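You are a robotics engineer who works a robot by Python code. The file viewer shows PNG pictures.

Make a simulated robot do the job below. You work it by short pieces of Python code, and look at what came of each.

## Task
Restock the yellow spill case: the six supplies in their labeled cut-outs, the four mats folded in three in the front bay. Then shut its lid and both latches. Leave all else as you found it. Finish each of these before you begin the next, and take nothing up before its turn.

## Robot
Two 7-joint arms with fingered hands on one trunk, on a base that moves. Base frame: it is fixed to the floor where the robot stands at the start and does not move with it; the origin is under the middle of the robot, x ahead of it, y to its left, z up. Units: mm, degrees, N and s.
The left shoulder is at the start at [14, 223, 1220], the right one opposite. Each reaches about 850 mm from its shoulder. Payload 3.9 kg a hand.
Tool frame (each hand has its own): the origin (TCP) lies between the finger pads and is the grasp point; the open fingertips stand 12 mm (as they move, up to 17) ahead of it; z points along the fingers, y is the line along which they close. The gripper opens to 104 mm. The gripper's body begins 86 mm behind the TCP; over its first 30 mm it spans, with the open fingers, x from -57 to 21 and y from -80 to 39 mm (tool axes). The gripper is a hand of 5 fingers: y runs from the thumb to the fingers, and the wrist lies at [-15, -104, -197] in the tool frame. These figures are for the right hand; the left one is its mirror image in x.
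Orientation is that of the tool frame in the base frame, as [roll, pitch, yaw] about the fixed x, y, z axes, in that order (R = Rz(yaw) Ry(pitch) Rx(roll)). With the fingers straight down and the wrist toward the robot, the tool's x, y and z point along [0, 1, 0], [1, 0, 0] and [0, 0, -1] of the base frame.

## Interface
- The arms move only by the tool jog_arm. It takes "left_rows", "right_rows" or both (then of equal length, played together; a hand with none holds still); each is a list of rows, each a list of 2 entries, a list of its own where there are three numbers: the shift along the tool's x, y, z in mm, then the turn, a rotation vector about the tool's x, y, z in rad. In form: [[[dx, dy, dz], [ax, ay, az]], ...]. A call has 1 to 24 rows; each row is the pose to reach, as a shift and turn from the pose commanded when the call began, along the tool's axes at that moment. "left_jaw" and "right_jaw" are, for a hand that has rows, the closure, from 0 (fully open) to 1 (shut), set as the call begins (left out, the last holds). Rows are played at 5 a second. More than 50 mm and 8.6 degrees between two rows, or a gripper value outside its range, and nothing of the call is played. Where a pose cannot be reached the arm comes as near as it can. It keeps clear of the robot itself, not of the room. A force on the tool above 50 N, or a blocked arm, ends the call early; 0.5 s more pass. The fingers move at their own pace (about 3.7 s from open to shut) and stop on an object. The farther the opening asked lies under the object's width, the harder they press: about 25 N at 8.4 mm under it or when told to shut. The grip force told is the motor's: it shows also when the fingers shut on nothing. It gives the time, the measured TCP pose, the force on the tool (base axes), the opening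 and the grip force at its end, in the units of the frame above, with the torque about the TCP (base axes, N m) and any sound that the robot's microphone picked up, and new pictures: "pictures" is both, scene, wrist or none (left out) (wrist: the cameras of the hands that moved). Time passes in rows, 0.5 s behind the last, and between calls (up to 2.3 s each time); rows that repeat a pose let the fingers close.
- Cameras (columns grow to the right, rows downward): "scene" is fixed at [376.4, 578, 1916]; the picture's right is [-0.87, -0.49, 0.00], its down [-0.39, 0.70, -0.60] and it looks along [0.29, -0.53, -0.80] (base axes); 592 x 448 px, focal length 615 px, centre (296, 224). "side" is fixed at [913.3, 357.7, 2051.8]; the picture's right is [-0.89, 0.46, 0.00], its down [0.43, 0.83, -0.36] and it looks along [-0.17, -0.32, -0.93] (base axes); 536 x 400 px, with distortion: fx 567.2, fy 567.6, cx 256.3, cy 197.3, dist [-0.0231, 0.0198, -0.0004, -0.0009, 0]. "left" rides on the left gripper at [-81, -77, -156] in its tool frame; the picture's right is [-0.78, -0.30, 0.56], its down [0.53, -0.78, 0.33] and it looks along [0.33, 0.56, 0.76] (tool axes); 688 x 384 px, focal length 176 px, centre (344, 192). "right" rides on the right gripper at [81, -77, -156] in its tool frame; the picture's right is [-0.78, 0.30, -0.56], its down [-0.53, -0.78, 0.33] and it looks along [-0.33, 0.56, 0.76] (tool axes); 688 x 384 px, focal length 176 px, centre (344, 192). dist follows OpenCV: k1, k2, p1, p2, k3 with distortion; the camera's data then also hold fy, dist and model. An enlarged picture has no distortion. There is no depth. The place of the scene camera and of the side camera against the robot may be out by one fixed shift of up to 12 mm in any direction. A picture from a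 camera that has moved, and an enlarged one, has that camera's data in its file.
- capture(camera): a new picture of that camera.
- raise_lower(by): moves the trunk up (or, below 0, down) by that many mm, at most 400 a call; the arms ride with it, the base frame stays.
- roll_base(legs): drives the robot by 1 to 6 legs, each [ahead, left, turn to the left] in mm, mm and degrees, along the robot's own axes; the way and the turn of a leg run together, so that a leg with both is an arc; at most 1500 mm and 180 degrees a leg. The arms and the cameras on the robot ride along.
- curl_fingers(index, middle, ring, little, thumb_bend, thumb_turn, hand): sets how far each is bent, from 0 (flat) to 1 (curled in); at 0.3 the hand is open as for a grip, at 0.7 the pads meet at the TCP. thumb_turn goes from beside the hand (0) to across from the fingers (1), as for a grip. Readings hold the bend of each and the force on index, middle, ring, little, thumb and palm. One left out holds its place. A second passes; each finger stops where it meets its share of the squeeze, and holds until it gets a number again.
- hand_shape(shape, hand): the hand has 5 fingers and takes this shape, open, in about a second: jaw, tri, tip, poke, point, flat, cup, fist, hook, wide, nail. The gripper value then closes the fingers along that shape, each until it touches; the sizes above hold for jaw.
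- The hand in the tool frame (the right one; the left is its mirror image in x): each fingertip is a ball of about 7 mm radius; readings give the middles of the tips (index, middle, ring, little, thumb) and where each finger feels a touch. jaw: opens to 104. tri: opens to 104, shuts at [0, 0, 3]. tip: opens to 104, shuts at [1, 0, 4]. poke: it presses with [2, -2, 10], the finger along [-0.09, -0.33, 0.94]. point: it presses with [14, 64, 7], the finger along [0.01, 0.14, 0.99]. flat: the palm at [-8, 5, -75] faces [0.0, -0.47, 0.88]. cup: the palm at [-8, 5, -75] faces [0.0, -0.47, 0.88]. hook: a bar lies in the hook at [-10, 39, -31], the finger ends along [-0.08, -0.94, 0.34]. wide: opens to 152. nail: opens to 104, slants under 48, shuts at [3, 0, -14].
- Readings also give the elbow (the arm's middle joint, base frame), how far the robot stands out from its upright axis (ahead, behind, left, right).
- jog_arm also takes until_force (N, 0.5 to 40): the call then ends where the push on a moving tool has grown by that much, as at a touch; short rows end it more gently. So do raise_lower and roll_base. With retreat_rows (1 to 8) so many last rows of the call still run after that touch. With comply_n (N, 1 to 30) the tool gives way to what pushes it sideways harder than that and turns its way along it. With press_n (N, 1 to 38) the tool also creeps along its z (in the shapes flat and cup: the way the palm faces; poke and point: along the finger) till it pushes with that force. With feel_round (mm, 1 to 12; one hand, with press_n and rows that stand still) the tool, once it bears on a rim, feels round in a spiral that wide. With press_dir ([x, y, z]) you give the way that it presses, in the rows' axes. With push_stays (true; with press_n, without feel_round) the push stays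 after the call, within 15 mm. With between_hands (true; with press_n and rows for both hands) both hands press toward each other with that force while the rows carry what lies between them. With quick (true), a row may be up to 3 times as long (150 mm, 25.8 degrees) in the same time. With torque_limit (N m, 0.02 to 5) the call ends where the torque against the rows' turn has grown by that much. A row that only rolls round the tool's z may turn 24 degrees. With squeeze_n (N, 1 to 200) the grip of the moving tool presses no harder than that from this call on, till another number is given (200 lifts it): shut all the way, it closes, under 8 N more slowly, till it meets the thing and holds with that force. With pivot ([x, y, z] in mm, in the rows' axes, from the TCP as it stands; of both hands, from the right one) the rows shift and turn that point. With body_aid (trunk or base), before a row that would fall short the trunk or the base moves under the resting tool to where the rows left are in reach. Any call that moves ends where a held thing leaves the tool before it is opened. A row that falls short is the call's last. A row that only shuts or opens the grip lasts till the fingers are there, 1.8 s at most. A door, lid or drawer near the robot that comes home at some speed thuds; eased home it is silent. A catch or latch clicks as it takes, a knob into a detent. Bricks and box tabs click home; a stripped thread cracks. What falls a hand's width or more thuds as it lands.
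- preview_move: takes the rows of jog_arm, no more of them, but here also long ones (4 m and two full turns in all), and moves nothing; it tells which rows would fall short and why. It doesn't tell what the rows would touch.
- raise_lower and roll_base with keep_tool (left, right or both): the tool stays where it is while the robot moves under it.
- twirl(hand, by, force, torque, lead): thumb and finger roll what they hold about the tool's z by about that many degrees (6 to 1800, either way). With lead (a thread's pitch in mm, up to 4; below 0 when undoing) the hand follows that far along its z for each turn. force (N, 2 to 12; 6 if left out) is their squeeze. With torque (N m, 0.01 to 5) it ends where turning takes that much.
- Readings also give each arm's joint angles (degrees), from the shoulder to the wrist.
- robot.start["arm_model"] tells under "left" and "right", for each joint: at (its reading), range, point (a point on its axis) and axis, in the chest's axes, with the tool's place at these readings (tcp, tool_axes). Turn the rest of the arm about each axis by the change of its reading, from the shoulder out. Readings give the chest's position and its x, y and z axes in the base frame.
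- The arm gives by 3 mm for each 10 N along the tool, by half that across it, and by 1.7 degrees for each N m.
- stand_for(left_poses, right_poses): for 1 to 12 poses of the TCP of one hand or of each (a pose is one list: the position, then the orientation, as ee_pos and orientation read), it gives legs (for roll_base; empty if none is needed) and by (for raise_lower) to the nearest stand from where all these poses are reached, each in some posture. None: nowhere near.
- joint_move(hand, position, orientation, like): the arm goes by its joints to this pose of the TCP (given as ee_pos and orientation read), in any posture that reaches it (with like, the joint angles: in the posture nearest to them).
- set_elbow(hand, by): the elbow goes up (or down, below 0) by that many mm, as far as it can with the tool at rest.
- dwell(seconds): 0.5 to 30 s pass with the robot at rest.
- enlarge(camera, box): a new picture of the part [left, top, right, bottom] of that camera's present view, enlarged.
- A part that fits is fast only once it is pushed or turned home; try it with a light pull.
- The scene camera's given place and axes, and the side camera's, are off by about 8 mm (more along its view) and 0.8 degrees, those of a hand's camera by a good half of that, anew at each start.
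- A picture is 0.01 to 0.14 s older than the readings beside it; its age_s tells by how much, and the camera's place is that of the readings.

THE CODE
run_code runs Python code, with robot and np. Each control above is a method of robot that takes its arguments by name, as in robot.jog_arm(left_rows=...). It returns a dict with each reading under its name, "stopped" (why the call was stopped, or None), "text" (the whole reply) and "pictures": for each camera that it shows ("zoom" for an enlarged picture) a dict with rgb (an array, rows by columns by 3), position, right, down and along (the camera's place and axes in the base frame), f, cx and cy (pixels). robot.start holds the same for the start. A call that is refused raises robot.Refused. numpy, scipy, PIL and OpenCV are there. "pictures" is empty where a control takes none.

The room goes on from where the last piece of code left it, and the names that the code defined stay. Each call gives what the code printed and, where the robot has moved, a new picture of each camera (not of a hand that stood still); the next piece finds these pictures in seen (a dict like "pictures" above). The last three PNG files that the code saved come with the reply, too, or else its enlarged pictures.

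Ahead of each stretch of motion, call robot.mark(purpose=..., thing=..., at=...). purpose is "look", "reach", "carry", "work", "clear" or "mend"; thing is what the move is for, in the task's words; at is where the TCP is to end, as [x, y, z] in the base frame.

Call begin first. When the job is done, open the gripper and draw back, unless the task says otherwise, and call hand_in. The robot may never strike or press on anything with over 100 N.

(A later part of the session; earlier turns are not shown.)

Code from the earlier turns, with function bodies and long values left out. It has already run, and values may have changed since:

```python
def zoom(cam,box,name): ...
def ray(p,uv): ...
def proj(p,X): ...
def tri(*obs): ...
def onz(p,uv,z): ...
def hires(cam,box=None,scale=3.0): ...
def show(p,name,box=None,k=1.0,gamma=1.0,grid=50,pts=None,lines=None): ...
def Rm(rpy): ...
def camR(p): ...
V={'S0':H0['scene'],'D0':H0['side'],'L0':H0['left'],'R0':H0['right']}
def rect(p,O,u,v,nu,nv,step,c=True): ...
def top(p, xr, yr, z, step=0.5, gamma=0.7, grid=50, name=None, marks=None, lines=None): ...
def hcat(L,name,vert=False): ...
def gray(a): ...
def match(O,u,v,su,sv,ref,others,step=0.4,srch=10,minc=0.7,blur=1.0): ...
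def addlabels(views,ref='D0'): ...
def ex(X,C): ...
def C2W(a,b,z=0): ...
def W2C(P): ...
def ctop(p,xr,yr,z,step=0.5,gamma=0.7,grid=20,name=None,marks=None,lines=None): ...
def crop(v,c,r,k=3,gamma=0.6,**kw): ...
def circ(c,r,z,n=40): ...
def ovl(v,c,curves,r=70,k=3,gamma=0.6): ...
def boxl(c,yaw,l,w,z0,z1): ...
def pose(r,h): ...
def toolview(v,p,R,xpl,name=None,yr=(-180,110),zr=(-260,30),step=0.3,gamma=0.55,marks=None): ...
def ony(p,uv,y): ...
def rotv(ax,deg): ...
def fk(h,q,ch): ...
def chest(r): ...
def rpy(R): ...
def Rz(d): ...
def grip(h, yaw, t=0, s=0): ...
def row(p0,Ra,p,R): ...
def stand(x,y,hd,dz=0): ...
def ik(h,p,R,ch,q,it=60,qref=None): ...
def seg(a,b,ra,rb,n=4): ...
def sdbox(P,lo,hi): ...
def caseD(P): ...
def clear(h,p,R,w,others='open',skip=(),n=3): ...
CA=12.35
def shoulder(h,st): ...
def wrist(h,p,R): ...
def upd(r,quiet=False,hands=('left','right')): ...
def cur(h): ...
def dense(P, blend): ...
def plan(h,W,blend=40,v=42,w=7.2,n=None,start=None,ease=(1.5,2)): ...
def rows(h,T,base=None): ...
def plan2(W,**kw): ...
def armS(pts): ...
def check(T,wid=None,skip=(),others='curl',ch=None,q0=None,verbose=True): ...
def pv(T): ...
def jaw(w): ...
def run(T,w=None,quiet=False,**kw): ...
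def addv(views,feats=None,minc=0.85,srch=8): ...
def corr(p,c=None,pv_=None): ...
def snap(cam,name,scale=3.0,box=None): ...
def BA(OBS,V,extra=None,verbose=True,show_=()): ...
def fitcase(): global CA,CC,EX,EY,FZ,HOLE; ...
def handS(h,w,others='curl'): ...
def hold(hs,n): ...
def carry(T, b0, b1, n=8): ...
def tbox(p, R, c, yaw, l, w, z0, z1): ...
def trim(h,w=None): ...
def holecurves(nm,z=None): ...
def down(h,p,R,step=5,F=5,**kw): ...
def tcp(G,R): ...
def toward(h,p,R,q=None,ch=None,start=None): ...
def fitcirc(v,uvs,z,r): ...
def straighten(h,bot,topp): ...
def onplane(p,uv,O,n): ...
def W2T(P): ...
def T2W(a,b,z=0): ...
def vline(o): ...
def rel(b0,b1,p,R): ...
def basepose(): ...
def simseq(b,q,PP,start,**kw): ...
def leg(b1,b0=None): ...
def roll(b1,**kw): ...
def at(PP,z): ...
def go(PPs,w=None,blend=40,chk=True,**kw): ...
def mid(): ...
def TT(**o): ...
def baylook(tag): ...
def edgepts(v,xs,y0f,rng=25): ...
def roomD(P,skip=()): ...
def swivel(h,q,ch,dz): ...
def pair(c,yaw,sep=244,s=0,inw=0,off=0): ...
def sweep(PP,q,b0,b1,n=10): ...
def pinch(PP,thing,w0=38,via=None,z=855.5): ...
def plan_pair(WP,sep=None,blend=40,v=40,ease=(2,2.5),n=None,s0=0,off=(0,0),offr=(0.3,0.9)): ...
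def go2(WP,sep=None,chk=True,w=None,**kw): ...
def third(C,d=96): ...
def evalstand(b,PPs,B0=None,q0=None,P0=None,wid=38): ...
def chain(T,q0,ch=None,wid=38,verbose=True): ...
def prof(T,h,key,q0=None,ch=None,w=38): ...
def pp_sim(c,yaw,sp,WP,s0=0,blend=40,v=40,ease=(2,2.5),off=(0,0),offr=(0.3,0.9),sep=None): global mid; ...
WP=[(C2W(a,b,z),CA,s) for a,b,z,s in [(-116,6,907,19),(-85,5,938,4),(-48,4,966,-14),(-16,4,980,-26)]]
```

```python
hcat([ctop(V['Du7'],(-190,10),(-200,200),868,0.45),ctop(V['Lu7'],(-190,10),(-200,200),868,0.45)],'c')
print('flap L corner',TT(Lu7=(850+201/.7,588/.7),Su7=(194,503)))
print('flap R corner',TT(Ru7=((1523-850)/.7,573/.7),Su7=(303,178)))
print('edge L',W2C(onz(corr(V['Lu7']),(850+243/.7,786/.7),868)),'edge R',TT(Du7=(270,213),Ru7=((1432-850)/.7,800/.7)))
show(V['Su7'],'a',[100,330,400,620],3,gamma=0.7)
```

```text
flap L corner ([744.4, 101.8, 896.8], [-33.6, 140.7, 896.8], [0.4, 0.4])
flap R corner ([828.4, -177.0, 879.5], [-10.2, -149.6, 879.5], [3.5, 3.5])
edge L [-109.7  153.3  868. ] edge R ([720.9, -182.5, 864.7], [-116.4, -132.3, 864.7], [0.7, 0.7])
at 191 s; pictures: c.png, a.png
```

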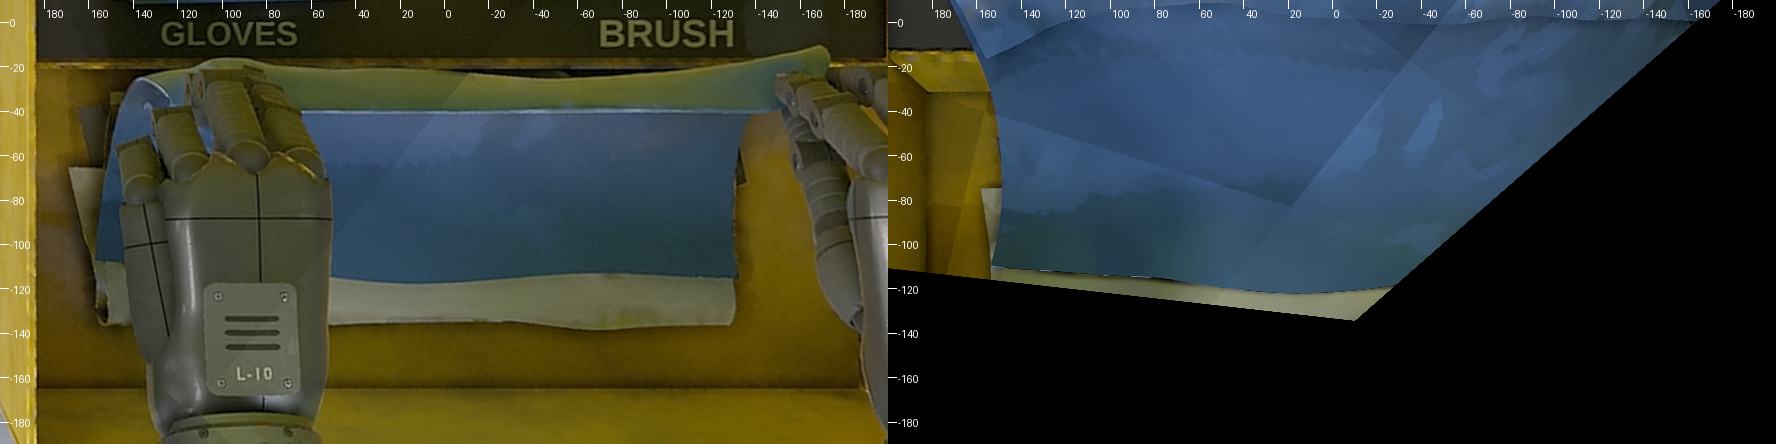

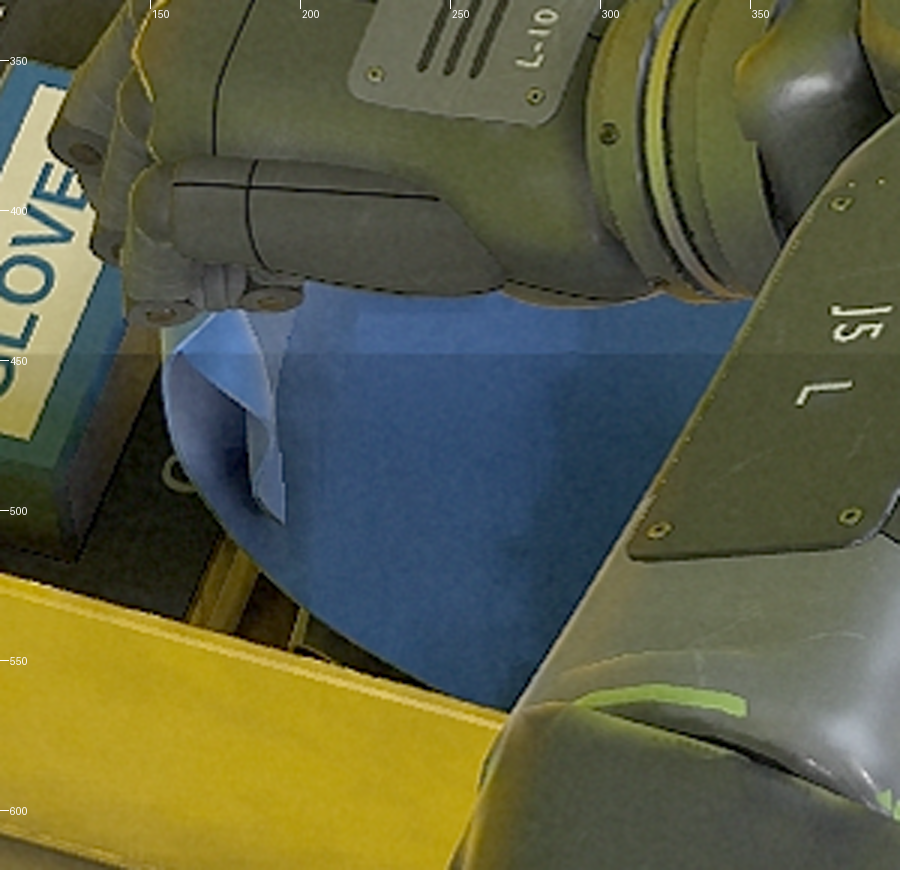

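```python
robot.mark(purpose='work',thing='blue mat',at=C2W(-122,6,893).tolist())
WP=[(C2W(a,b,z),CA,s) for a,b,z,s in [(-22,4,957,-28),(-45,5,945,-28),(-76,5,931,-22)]]
r=go2(WP,v=14,blend=10,ease=(1.5,1.5),s0=-26)
print(W2C(mid()[0]))
baylook('u8')
```

```text
left n 8 ikerr 0.1 q [  85.    0. -110.   88.   28.  -90.  114.] elbow [ 519.  339. 1183.] [((29, 7), 'lw'), ((36, 7), 'front'), ((45, 7), 'latchL'), ((55, 2), 'gloves'), ((63, 5), 'foam')]
right n 8 ikerr 0.2 q [  53.   60.  -65.   98. -147.   32. -134.] elbow [ 336. -363. 1116.] [((36, 7), 'front'), ((38, 7), 'rw'), ((45, 7), 'latchR'), ((63, 2), 'brush'), ((63, 5), 'foam')]
arm-arm 16
preview: ['every row is in reach']
t 193.3 stopped: None
  left [707.2, 77.3, 930.8] [158.0, -0.1, 102.3] F [0.4, -1.7, -0.7] w 0.0 g 24.9 ff [0.0, 0.1, 0.1, 0.0, 0.0, 0.0] q [85.0, 0.0, -110.0, 88.1, 27.7, -90.0, 113.6] el [517.0, 341.0, 1182.0]
  right [756.9, -156.9, 930.4] [157.9, 0.1, 102.0] F [-1.6, 2.7, 0.1] w 0.0 g 24.9 ff [0.0, 0.0, 0.0, 0.1, 0.0, 0.1] q [52.1, 60.1, -64.9, 98.4, -148.1, 32.6, -134.0] el [335.0, -361.0, 1116.0]
   * left joints allow a turn about the tool's z of : [90.0, -80.0]
   * right joints allow a turn about the tool's z of : [360.0, -20.0]
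[-75.5   4.9 930.6]
at 197 s; pictures: scene, right, left, side, a.png, b.png
```

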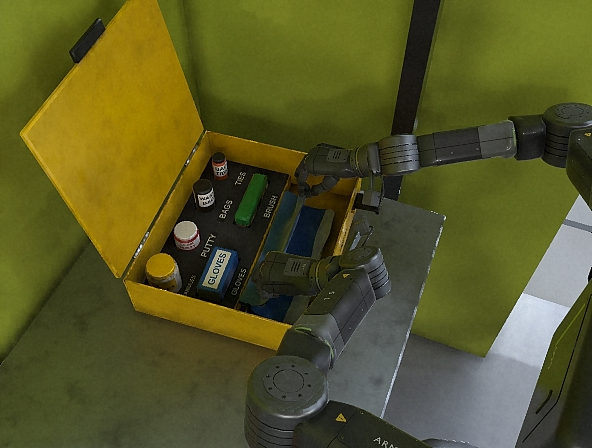

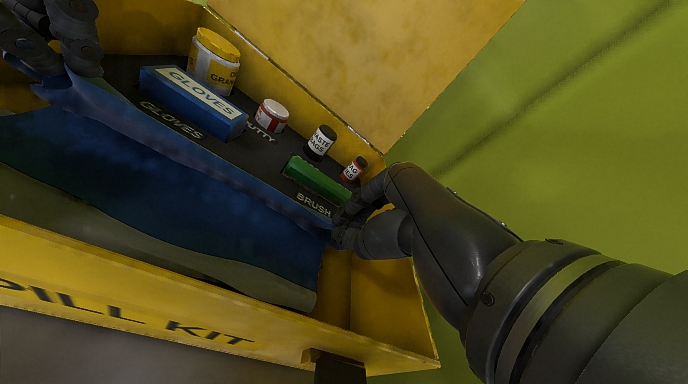

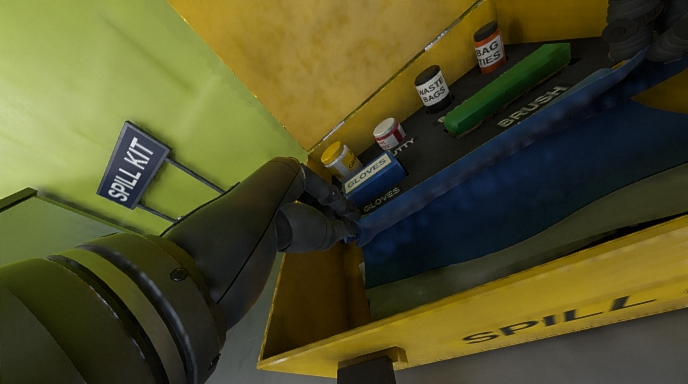

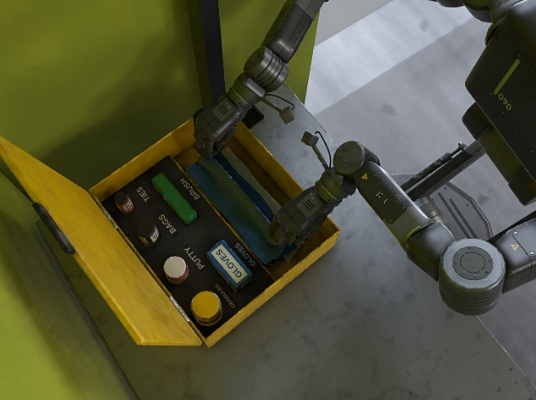

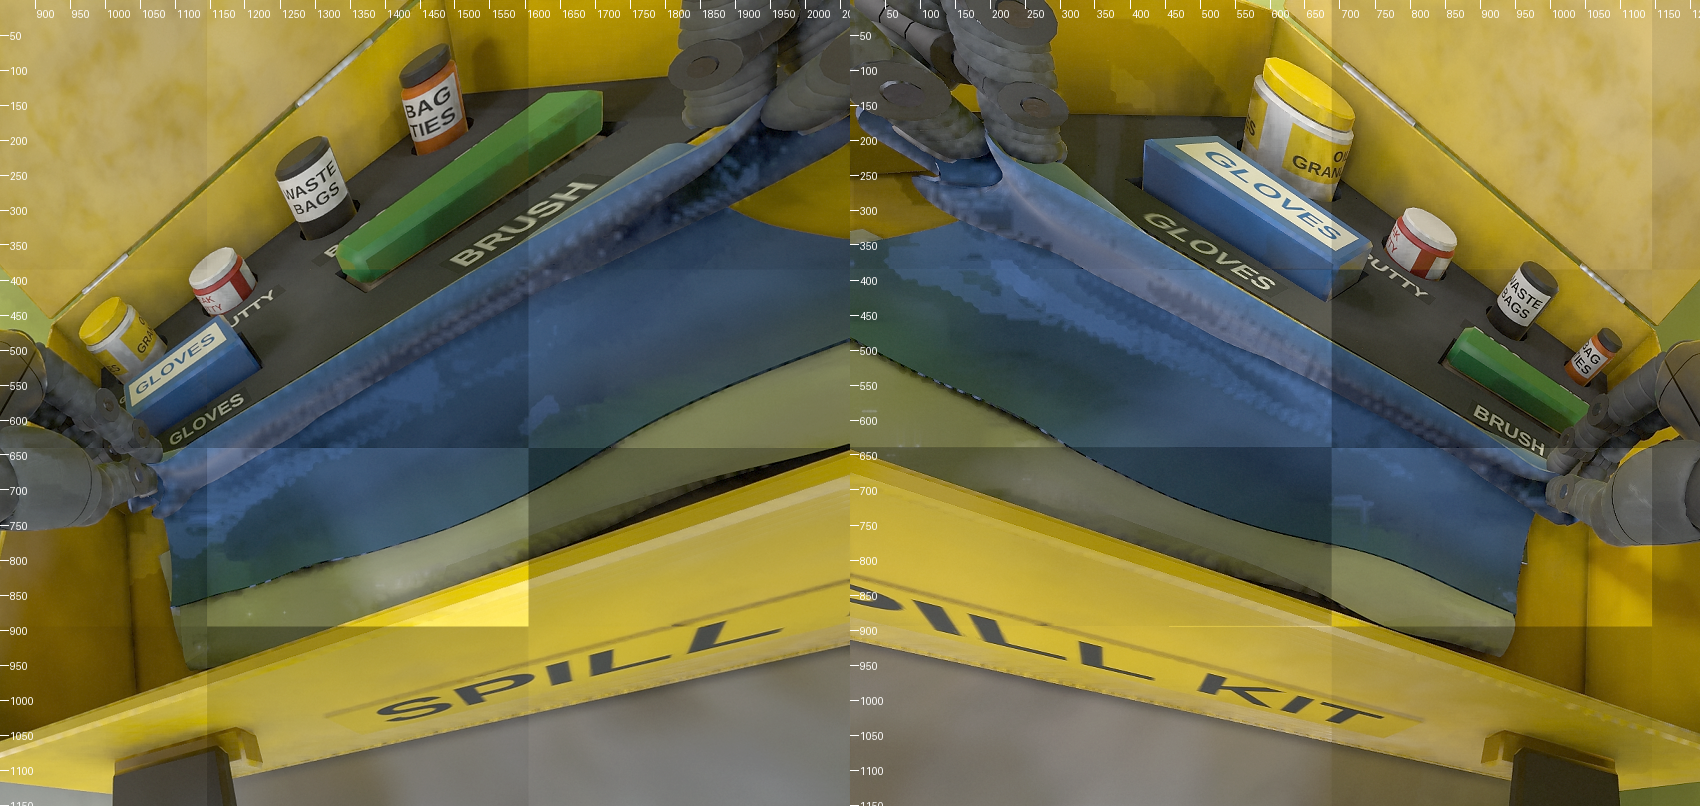

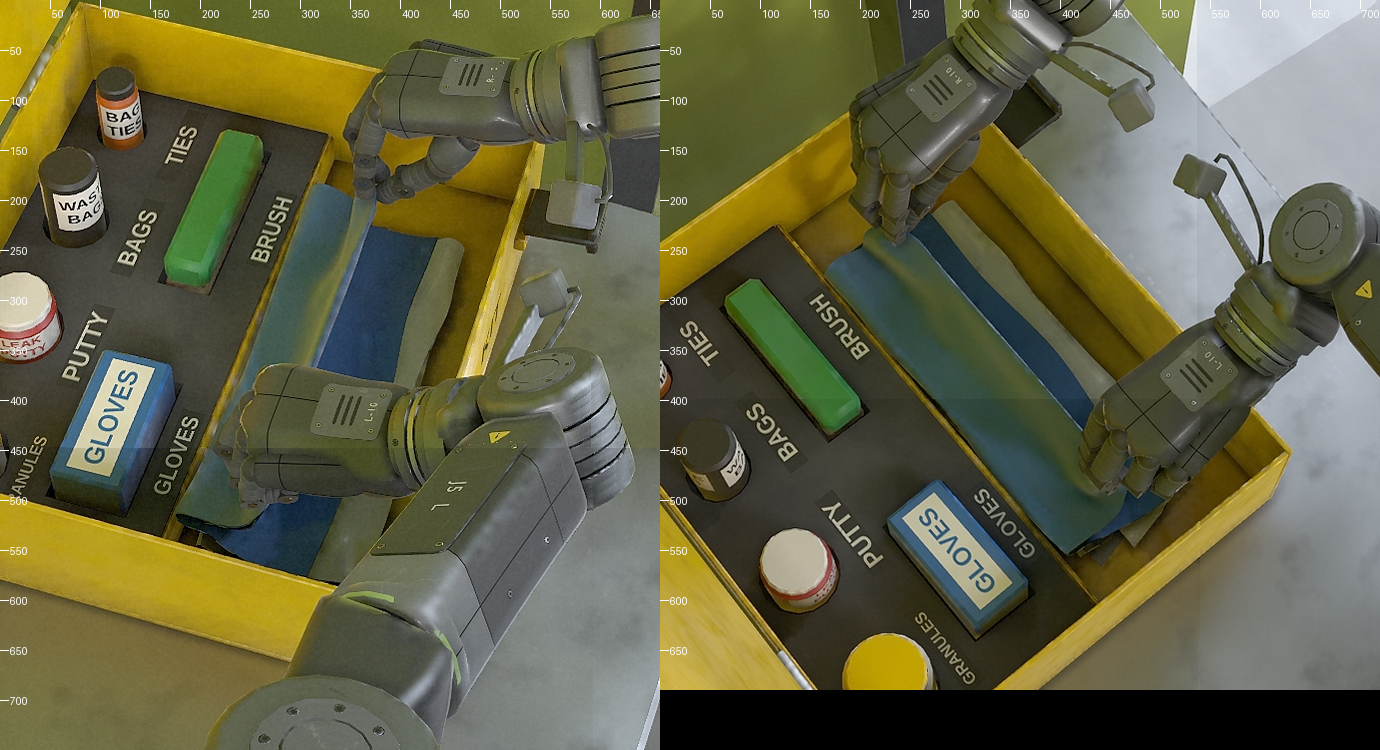

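```python
WP=[(C2W(a,b,z),CA,s) for a,b,z,s in [(-98,6,916,-6),(-113,6,902,9),(-121,6,891,18)]]
r=go2(WP,v=14,blend=10,ease=(1.5,2),s0=-22)
print(W2C(mid()[0]))
baylook('u9')
hcat([ctop(V['Du9'],(-190,10),(-200,200),875,0.45),ctop(V['Su9'],(-190,10),(-200,200),875,0.45)],'c')
```

```text
left n 10 ikerr 0.1 q [ 80.   3. -96.  75.  62. -80.  88.] elbow [ 515.  355. 1160.] [((18, 9), 'lw'), ((24, 7), 'front'), ((30, 8), 'latchL'), ((36, 9), 'table'), ((57, 9), 'foam')]
right n 10 ikerr 0.1 q [  69.   49.  -76.   80. -110.   67. -161.] elbow [ 407. -321. 1140.] [((24, 7), 'front'), ((29, 9), 'rw'), ((30, 8), 'latchR'), ((36, 9), 'table'), ((57, 9), 'foam')]
arm-arm 15
preview: ['every row is in reach']
t 199.8 stopped: None
  left [661.7, 68.7, 891.2] [-162.1, 0.2, 102.3] F [0.8, -2.0, -1.0] w 0.0 g 25.2 ff [0.0, 0.0, 0.0, 0.1, 0.1, 0.1] q [80.6, 3.3, -95.9, 75.5, 62.3, -80.1, 89.0] el [515.0, 358.0, 1161.0]
  right [712.6, -165.6, 891.2] [-161.9, 0.1, 102.2] F [0.5, 1.9, 0.1] w 0.0 g 25.1 ff [0.0, 0.0, 0.0, 0.0, 0.0, 0.1] q [69.5, 48.9, -76.1, 80.4, -109.6, 67.4, -160.6] el [406.0, -320.0, 1142.0]
   * left joints allow a turn about the tool's z of : [120.0, -60.0]
   * right joints allow a turn about the tool's z of : [120.0, 0.0]
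[-121.2    5.9  891.2]
at 200 s; pictures: scene, right, left, side, a.png, b.png, c.png
```

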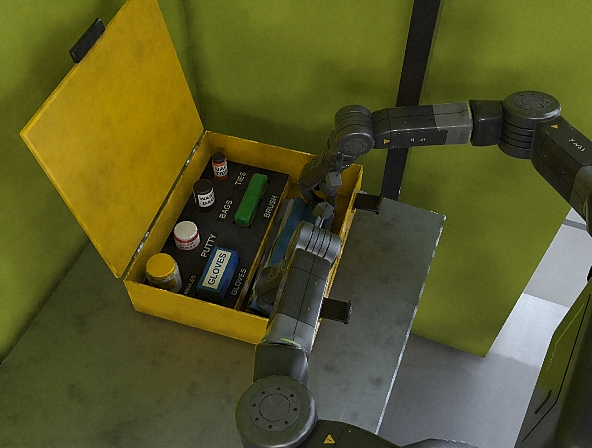

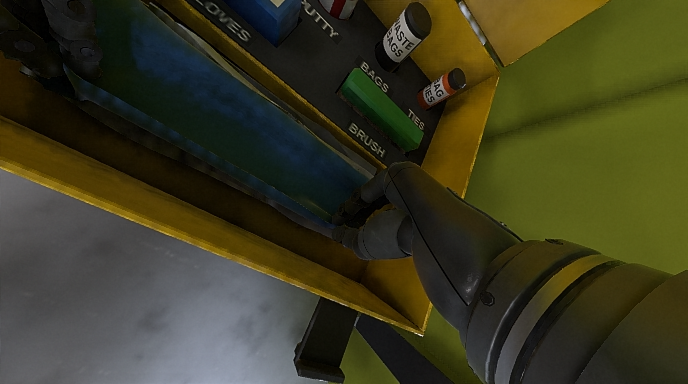

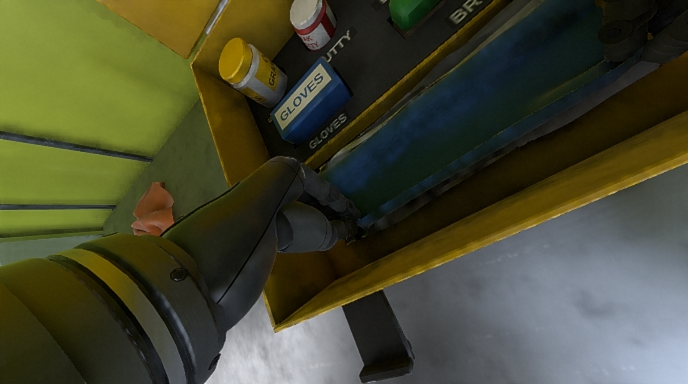

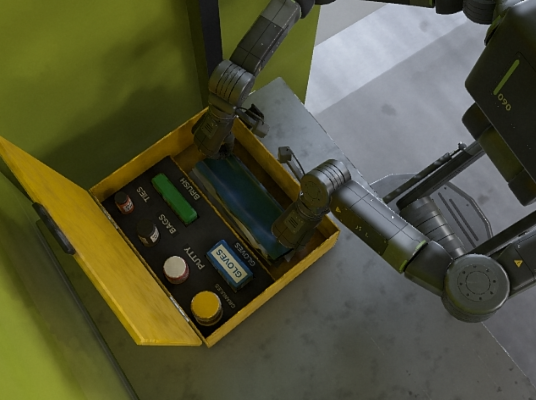

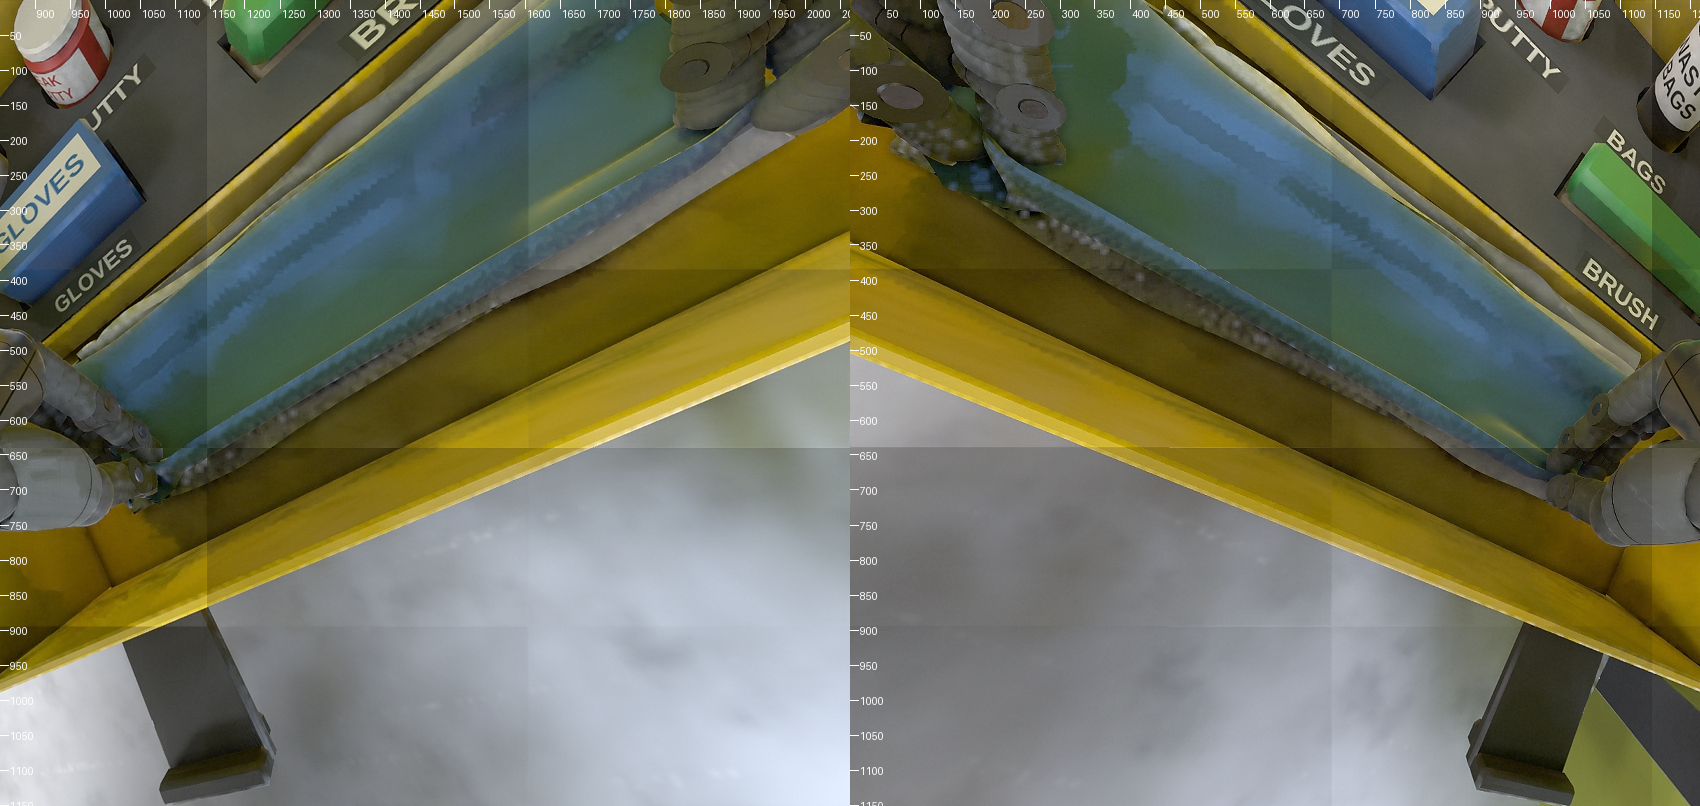

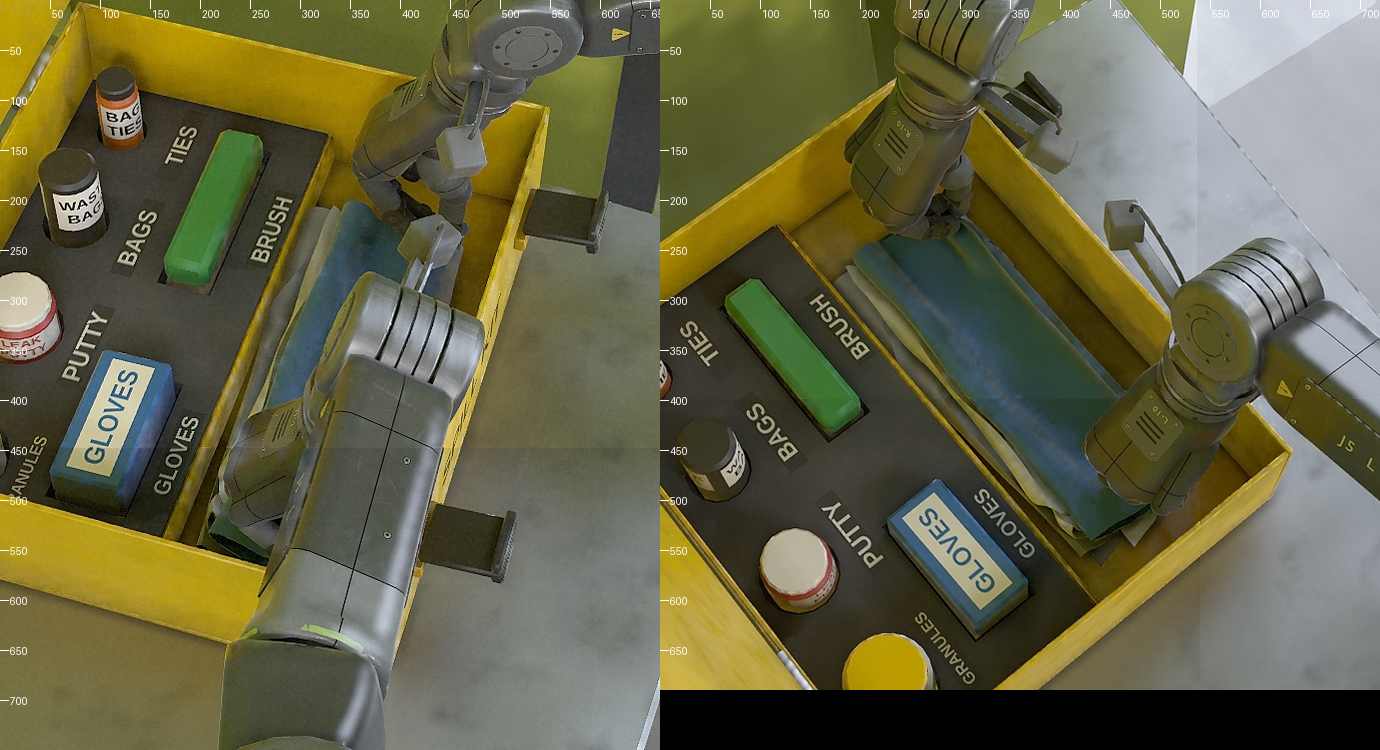

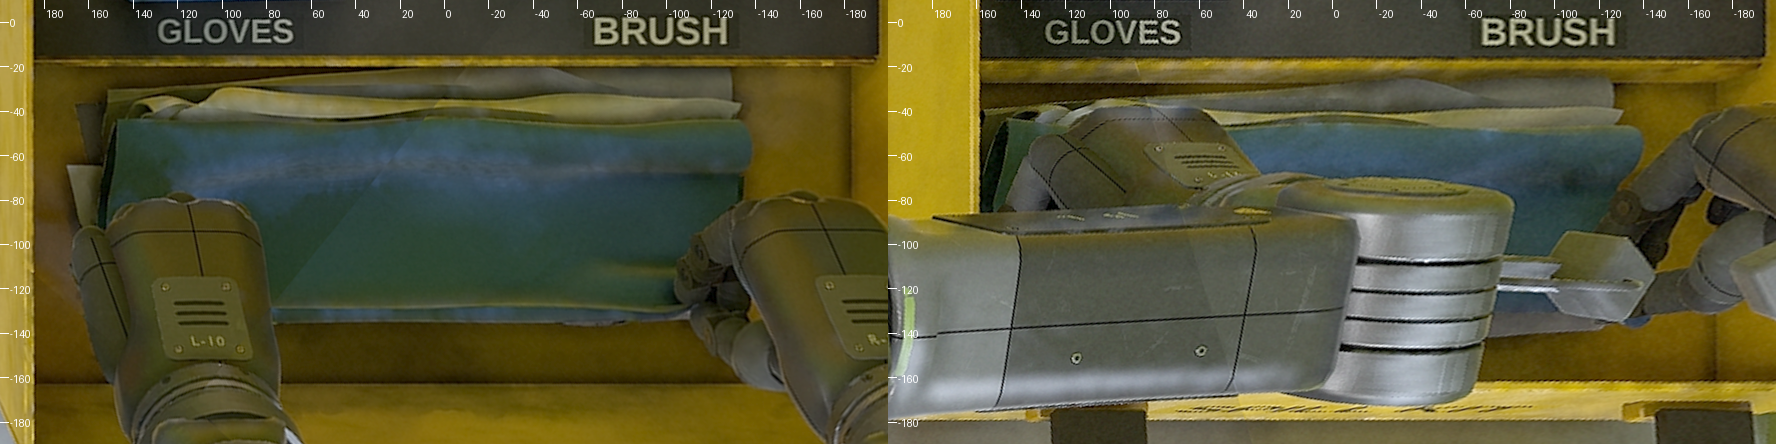

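```python
robot.mark(purpose='clear',thing='blue mat',at=C2W(-95,3,1020).tolist())
T={h:[(cur(h)[0]+np.array([0,0,dz]),cur(h)[1]) for dz in (1,3,5)] for h in('left','right')}
r=run(T,{'left':22,'right':22})
r=go2([(C2W(-118,6,918),CA,17),(C2W(-95,3,1025),CA,0)],w={'left':30,'right':30},v=30,chk=False,ease=(2.5,2),s0=18)
baylook('u10')
hcat([ctop(V['Du10'],(-190,10),(-200,200),880,0.45),ctop(V['Lu10'],(-190,10),(-200,200),880,0.45)],'c')
```

```text
t 201.6 stopped: None
  left [661.7, 69.4, 895.6] [-162.2, 0.1, 102.2] F [0.0, 0.4, -1.1] w 22.0 g 0.1 ff [0.0, 0.0, 0.0, 0.0, 0.0, 0.0] q [81.0, 3.5, -95.6, 75.9, 62.5, -80.6, 89.0] el [515.0, 359.0, 1163.0]
  right [712.2, -163.9, 896.5] [-162.0, 0.1, 102.1] F [1.2, 0.2, -0.1] w 23.4 g 0.0 ff [0.0, 0.1, 0.0, 0.0, 0.1, 0.0] q [70.0, 49.0, -76.0, 81.0, -109.6, 68.0, -160.2] el [406.0, -321.0, 1144.0]
   * left joints allow a turn about the tool's z of : [120.0, -60.0]
   * right joints allow a turn about the tool's z of : [130.0, 0.0]
t 203.3 stopped: None
  left [688.9, 70.8, 1025.5] [-179.7, -0.2, 102.3] F [0.3, 0.3, -0.9] w 28.4 g 0.1 ff [0.0, 0.0, 0.0, 0.1, 0.1, 0.0] q [94.5, 3.8, -93.8, 85.6, 57.3, -90.0, 95.2] el [520.0, 361.0, 1240.0]
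  right [738.8, -162.2, 1024.7] [180.0, -0.2, 102.4] F [0.3, -0.3, 0.0] w 31.0 g 0.0 ff [0.1, 0.0, 0.0, 0.0, 0.1, 0.0] q [76.3, 56.9, -69.1, 93.5, -111.8, 64.8, -155.9] el [380.0, -350.0, 1179.0]
   * left joints allow a turn about the tool's z of : [150.0, -70.0]
   * right joints allow a turn about the tool's z of : [160.0, -10.0]
at 203 s; pictures: scene, right, left, side, a.png, b.png, c.png
```

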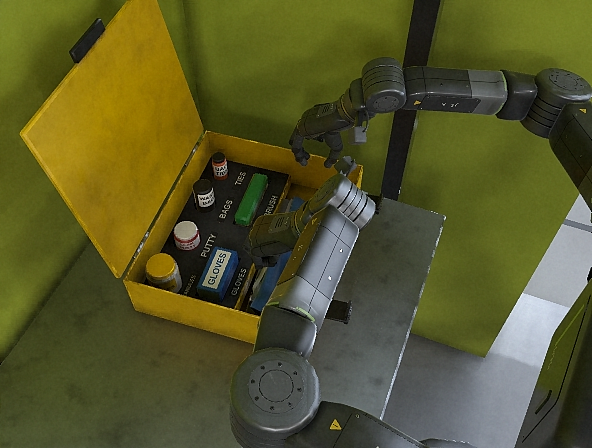

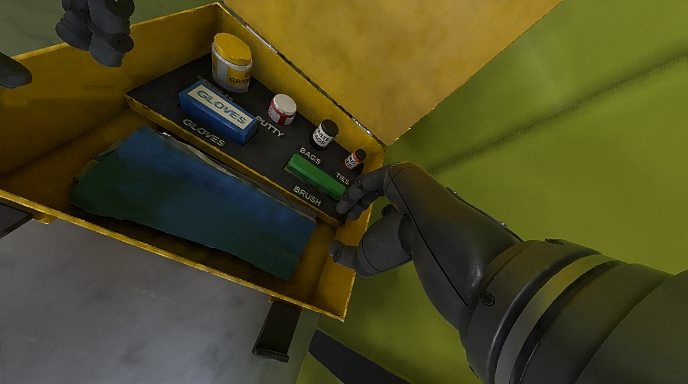

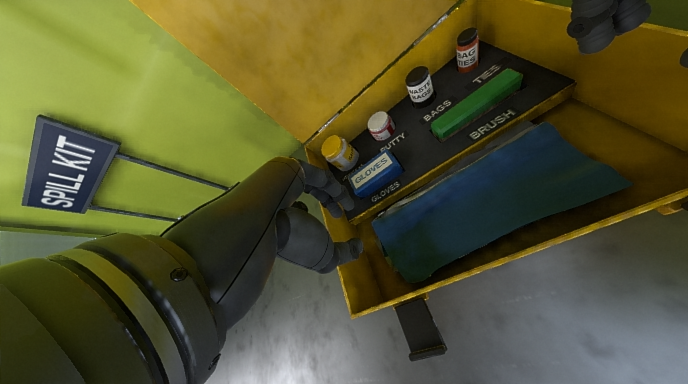

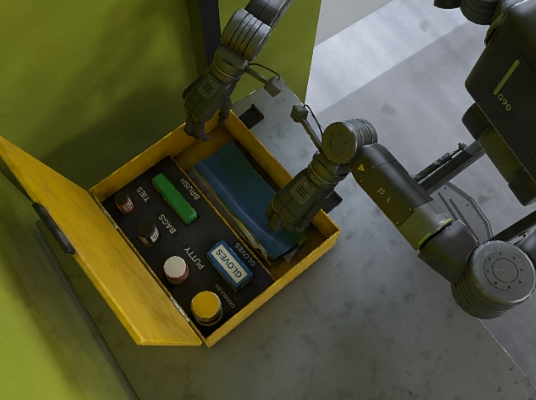

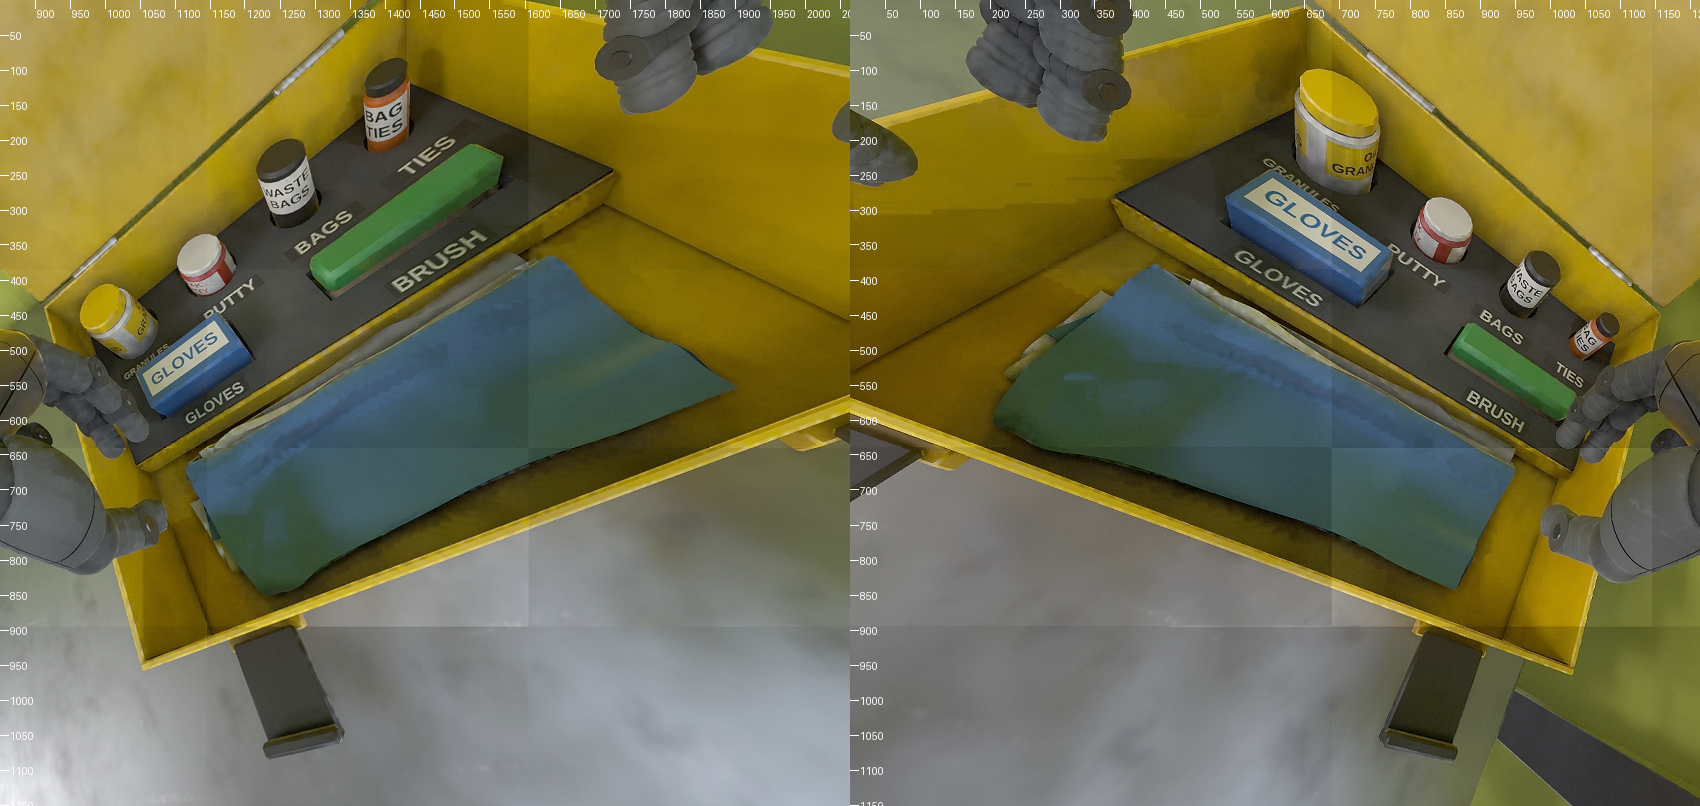

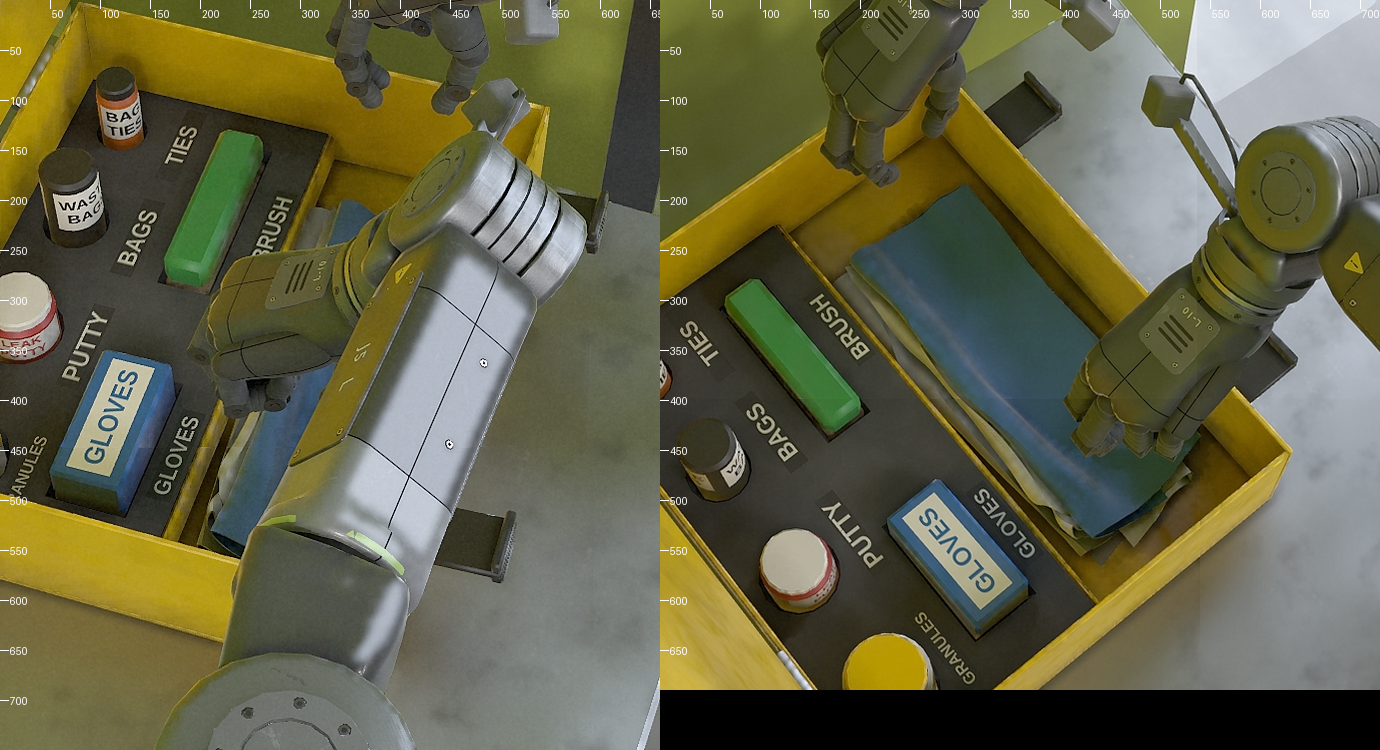

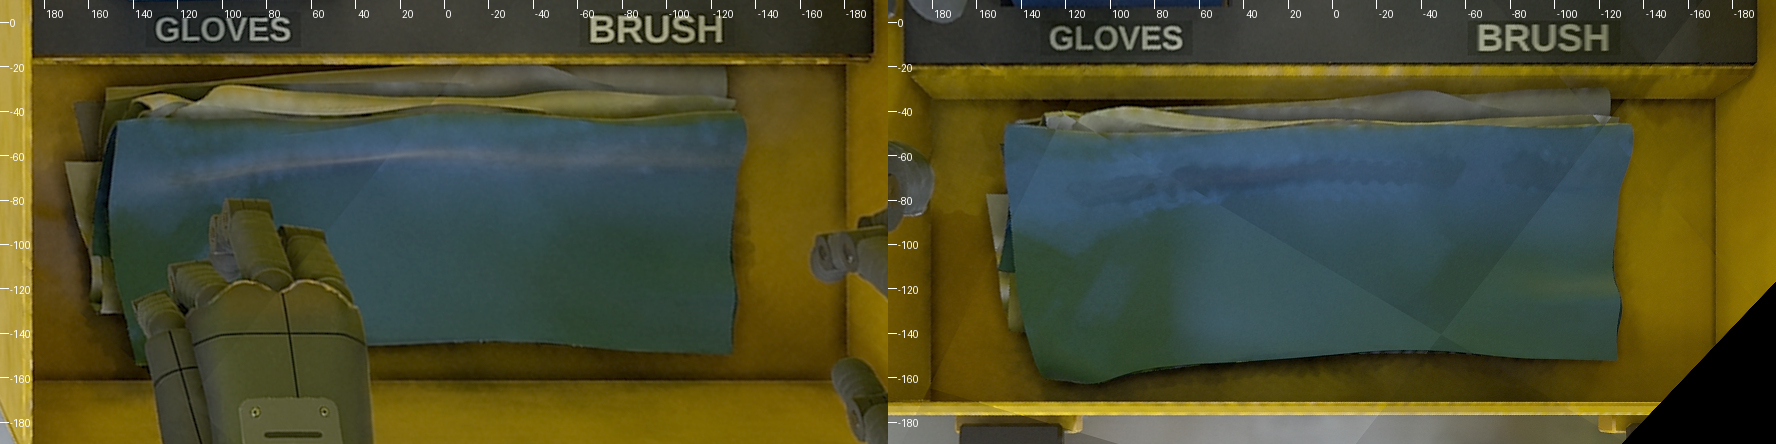

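```python
hcat([top(V['Lu1'],(690,970),(530,750),850,0.28,gamma=0.75),top(V['Ru1'],(690,970),(530,750),850,0.28,gamma=0.75)],'a')
hcat([show(V['Lu1'],None,[1250,340,1780,860],1.7,gamma=0.7),show(V['Ru1'],None,[420,480,960,840],1.7,gamma=0.7)],'b')
print([k for k in V])
```

```text
['S0', 'D0', 'L0', 'R0', 'L0z', 'D0z', 'L1', 'R1', 'S1', 'D1', 'L2', 'R2', 'S2', 'D2', 'L3', 'R3', 'S3', 'D3', 'R4', 'R5', 'S5', 'D5', 'L6', 'R6', 'S6', 'L7', 'R7', 'L8', 'R8', 'D8', 'S8', 'L9', 'R9', 'D9', 'S9', 'R10', 'R11', 'D11', 'S11', 'R12', 'R12f', 'R13', 'D13', 'S13', 'L9b', 'L14', 'R14', 'D14', 'L15', 'R15', 'S16', 'D16', 'L16', 'R16', 'L17', 'R17', 'D17', 'S17', 'L18', 'R18', 'D18', 'S18', 'L19', 'R19', 'D19', 'S19', 'L20', 'R20', 'D20', 'S20', 'Lw1', 'Rw1', 'Lw2', 'Rw2', 'Dw2', 'Sw2', 'Lw3', 'Rw3', 'Dw3', 'Sw3', 'Lw4', 'Rw4', 'Dw4', 'Sw4', 'Lw5', 'Rw5', 'Dw5', 'Sw5', 'Lu1', 'Ru1', 'Lu2', 'Ru2', 'Lu3', 'Ru3', 'Lu4', 'Ru4', 'Du4', 'Su4', 'Lu5', 'Ru5', 'Du5', 'Su5', 'Lu6', 'Ru6', 'Du6', 'Su6', 'Lu7', 'Ru7', 'Du7', 'Su7', 'Lu8', 'Ru8', 'Du8', 'Su8', 'Lu9', 'Ru9', 'Du9', 'Su9', 'Lu10', 'Ru10', 'Du10', 'Su10']
at 203 s; pictures: a.png, b.png
```

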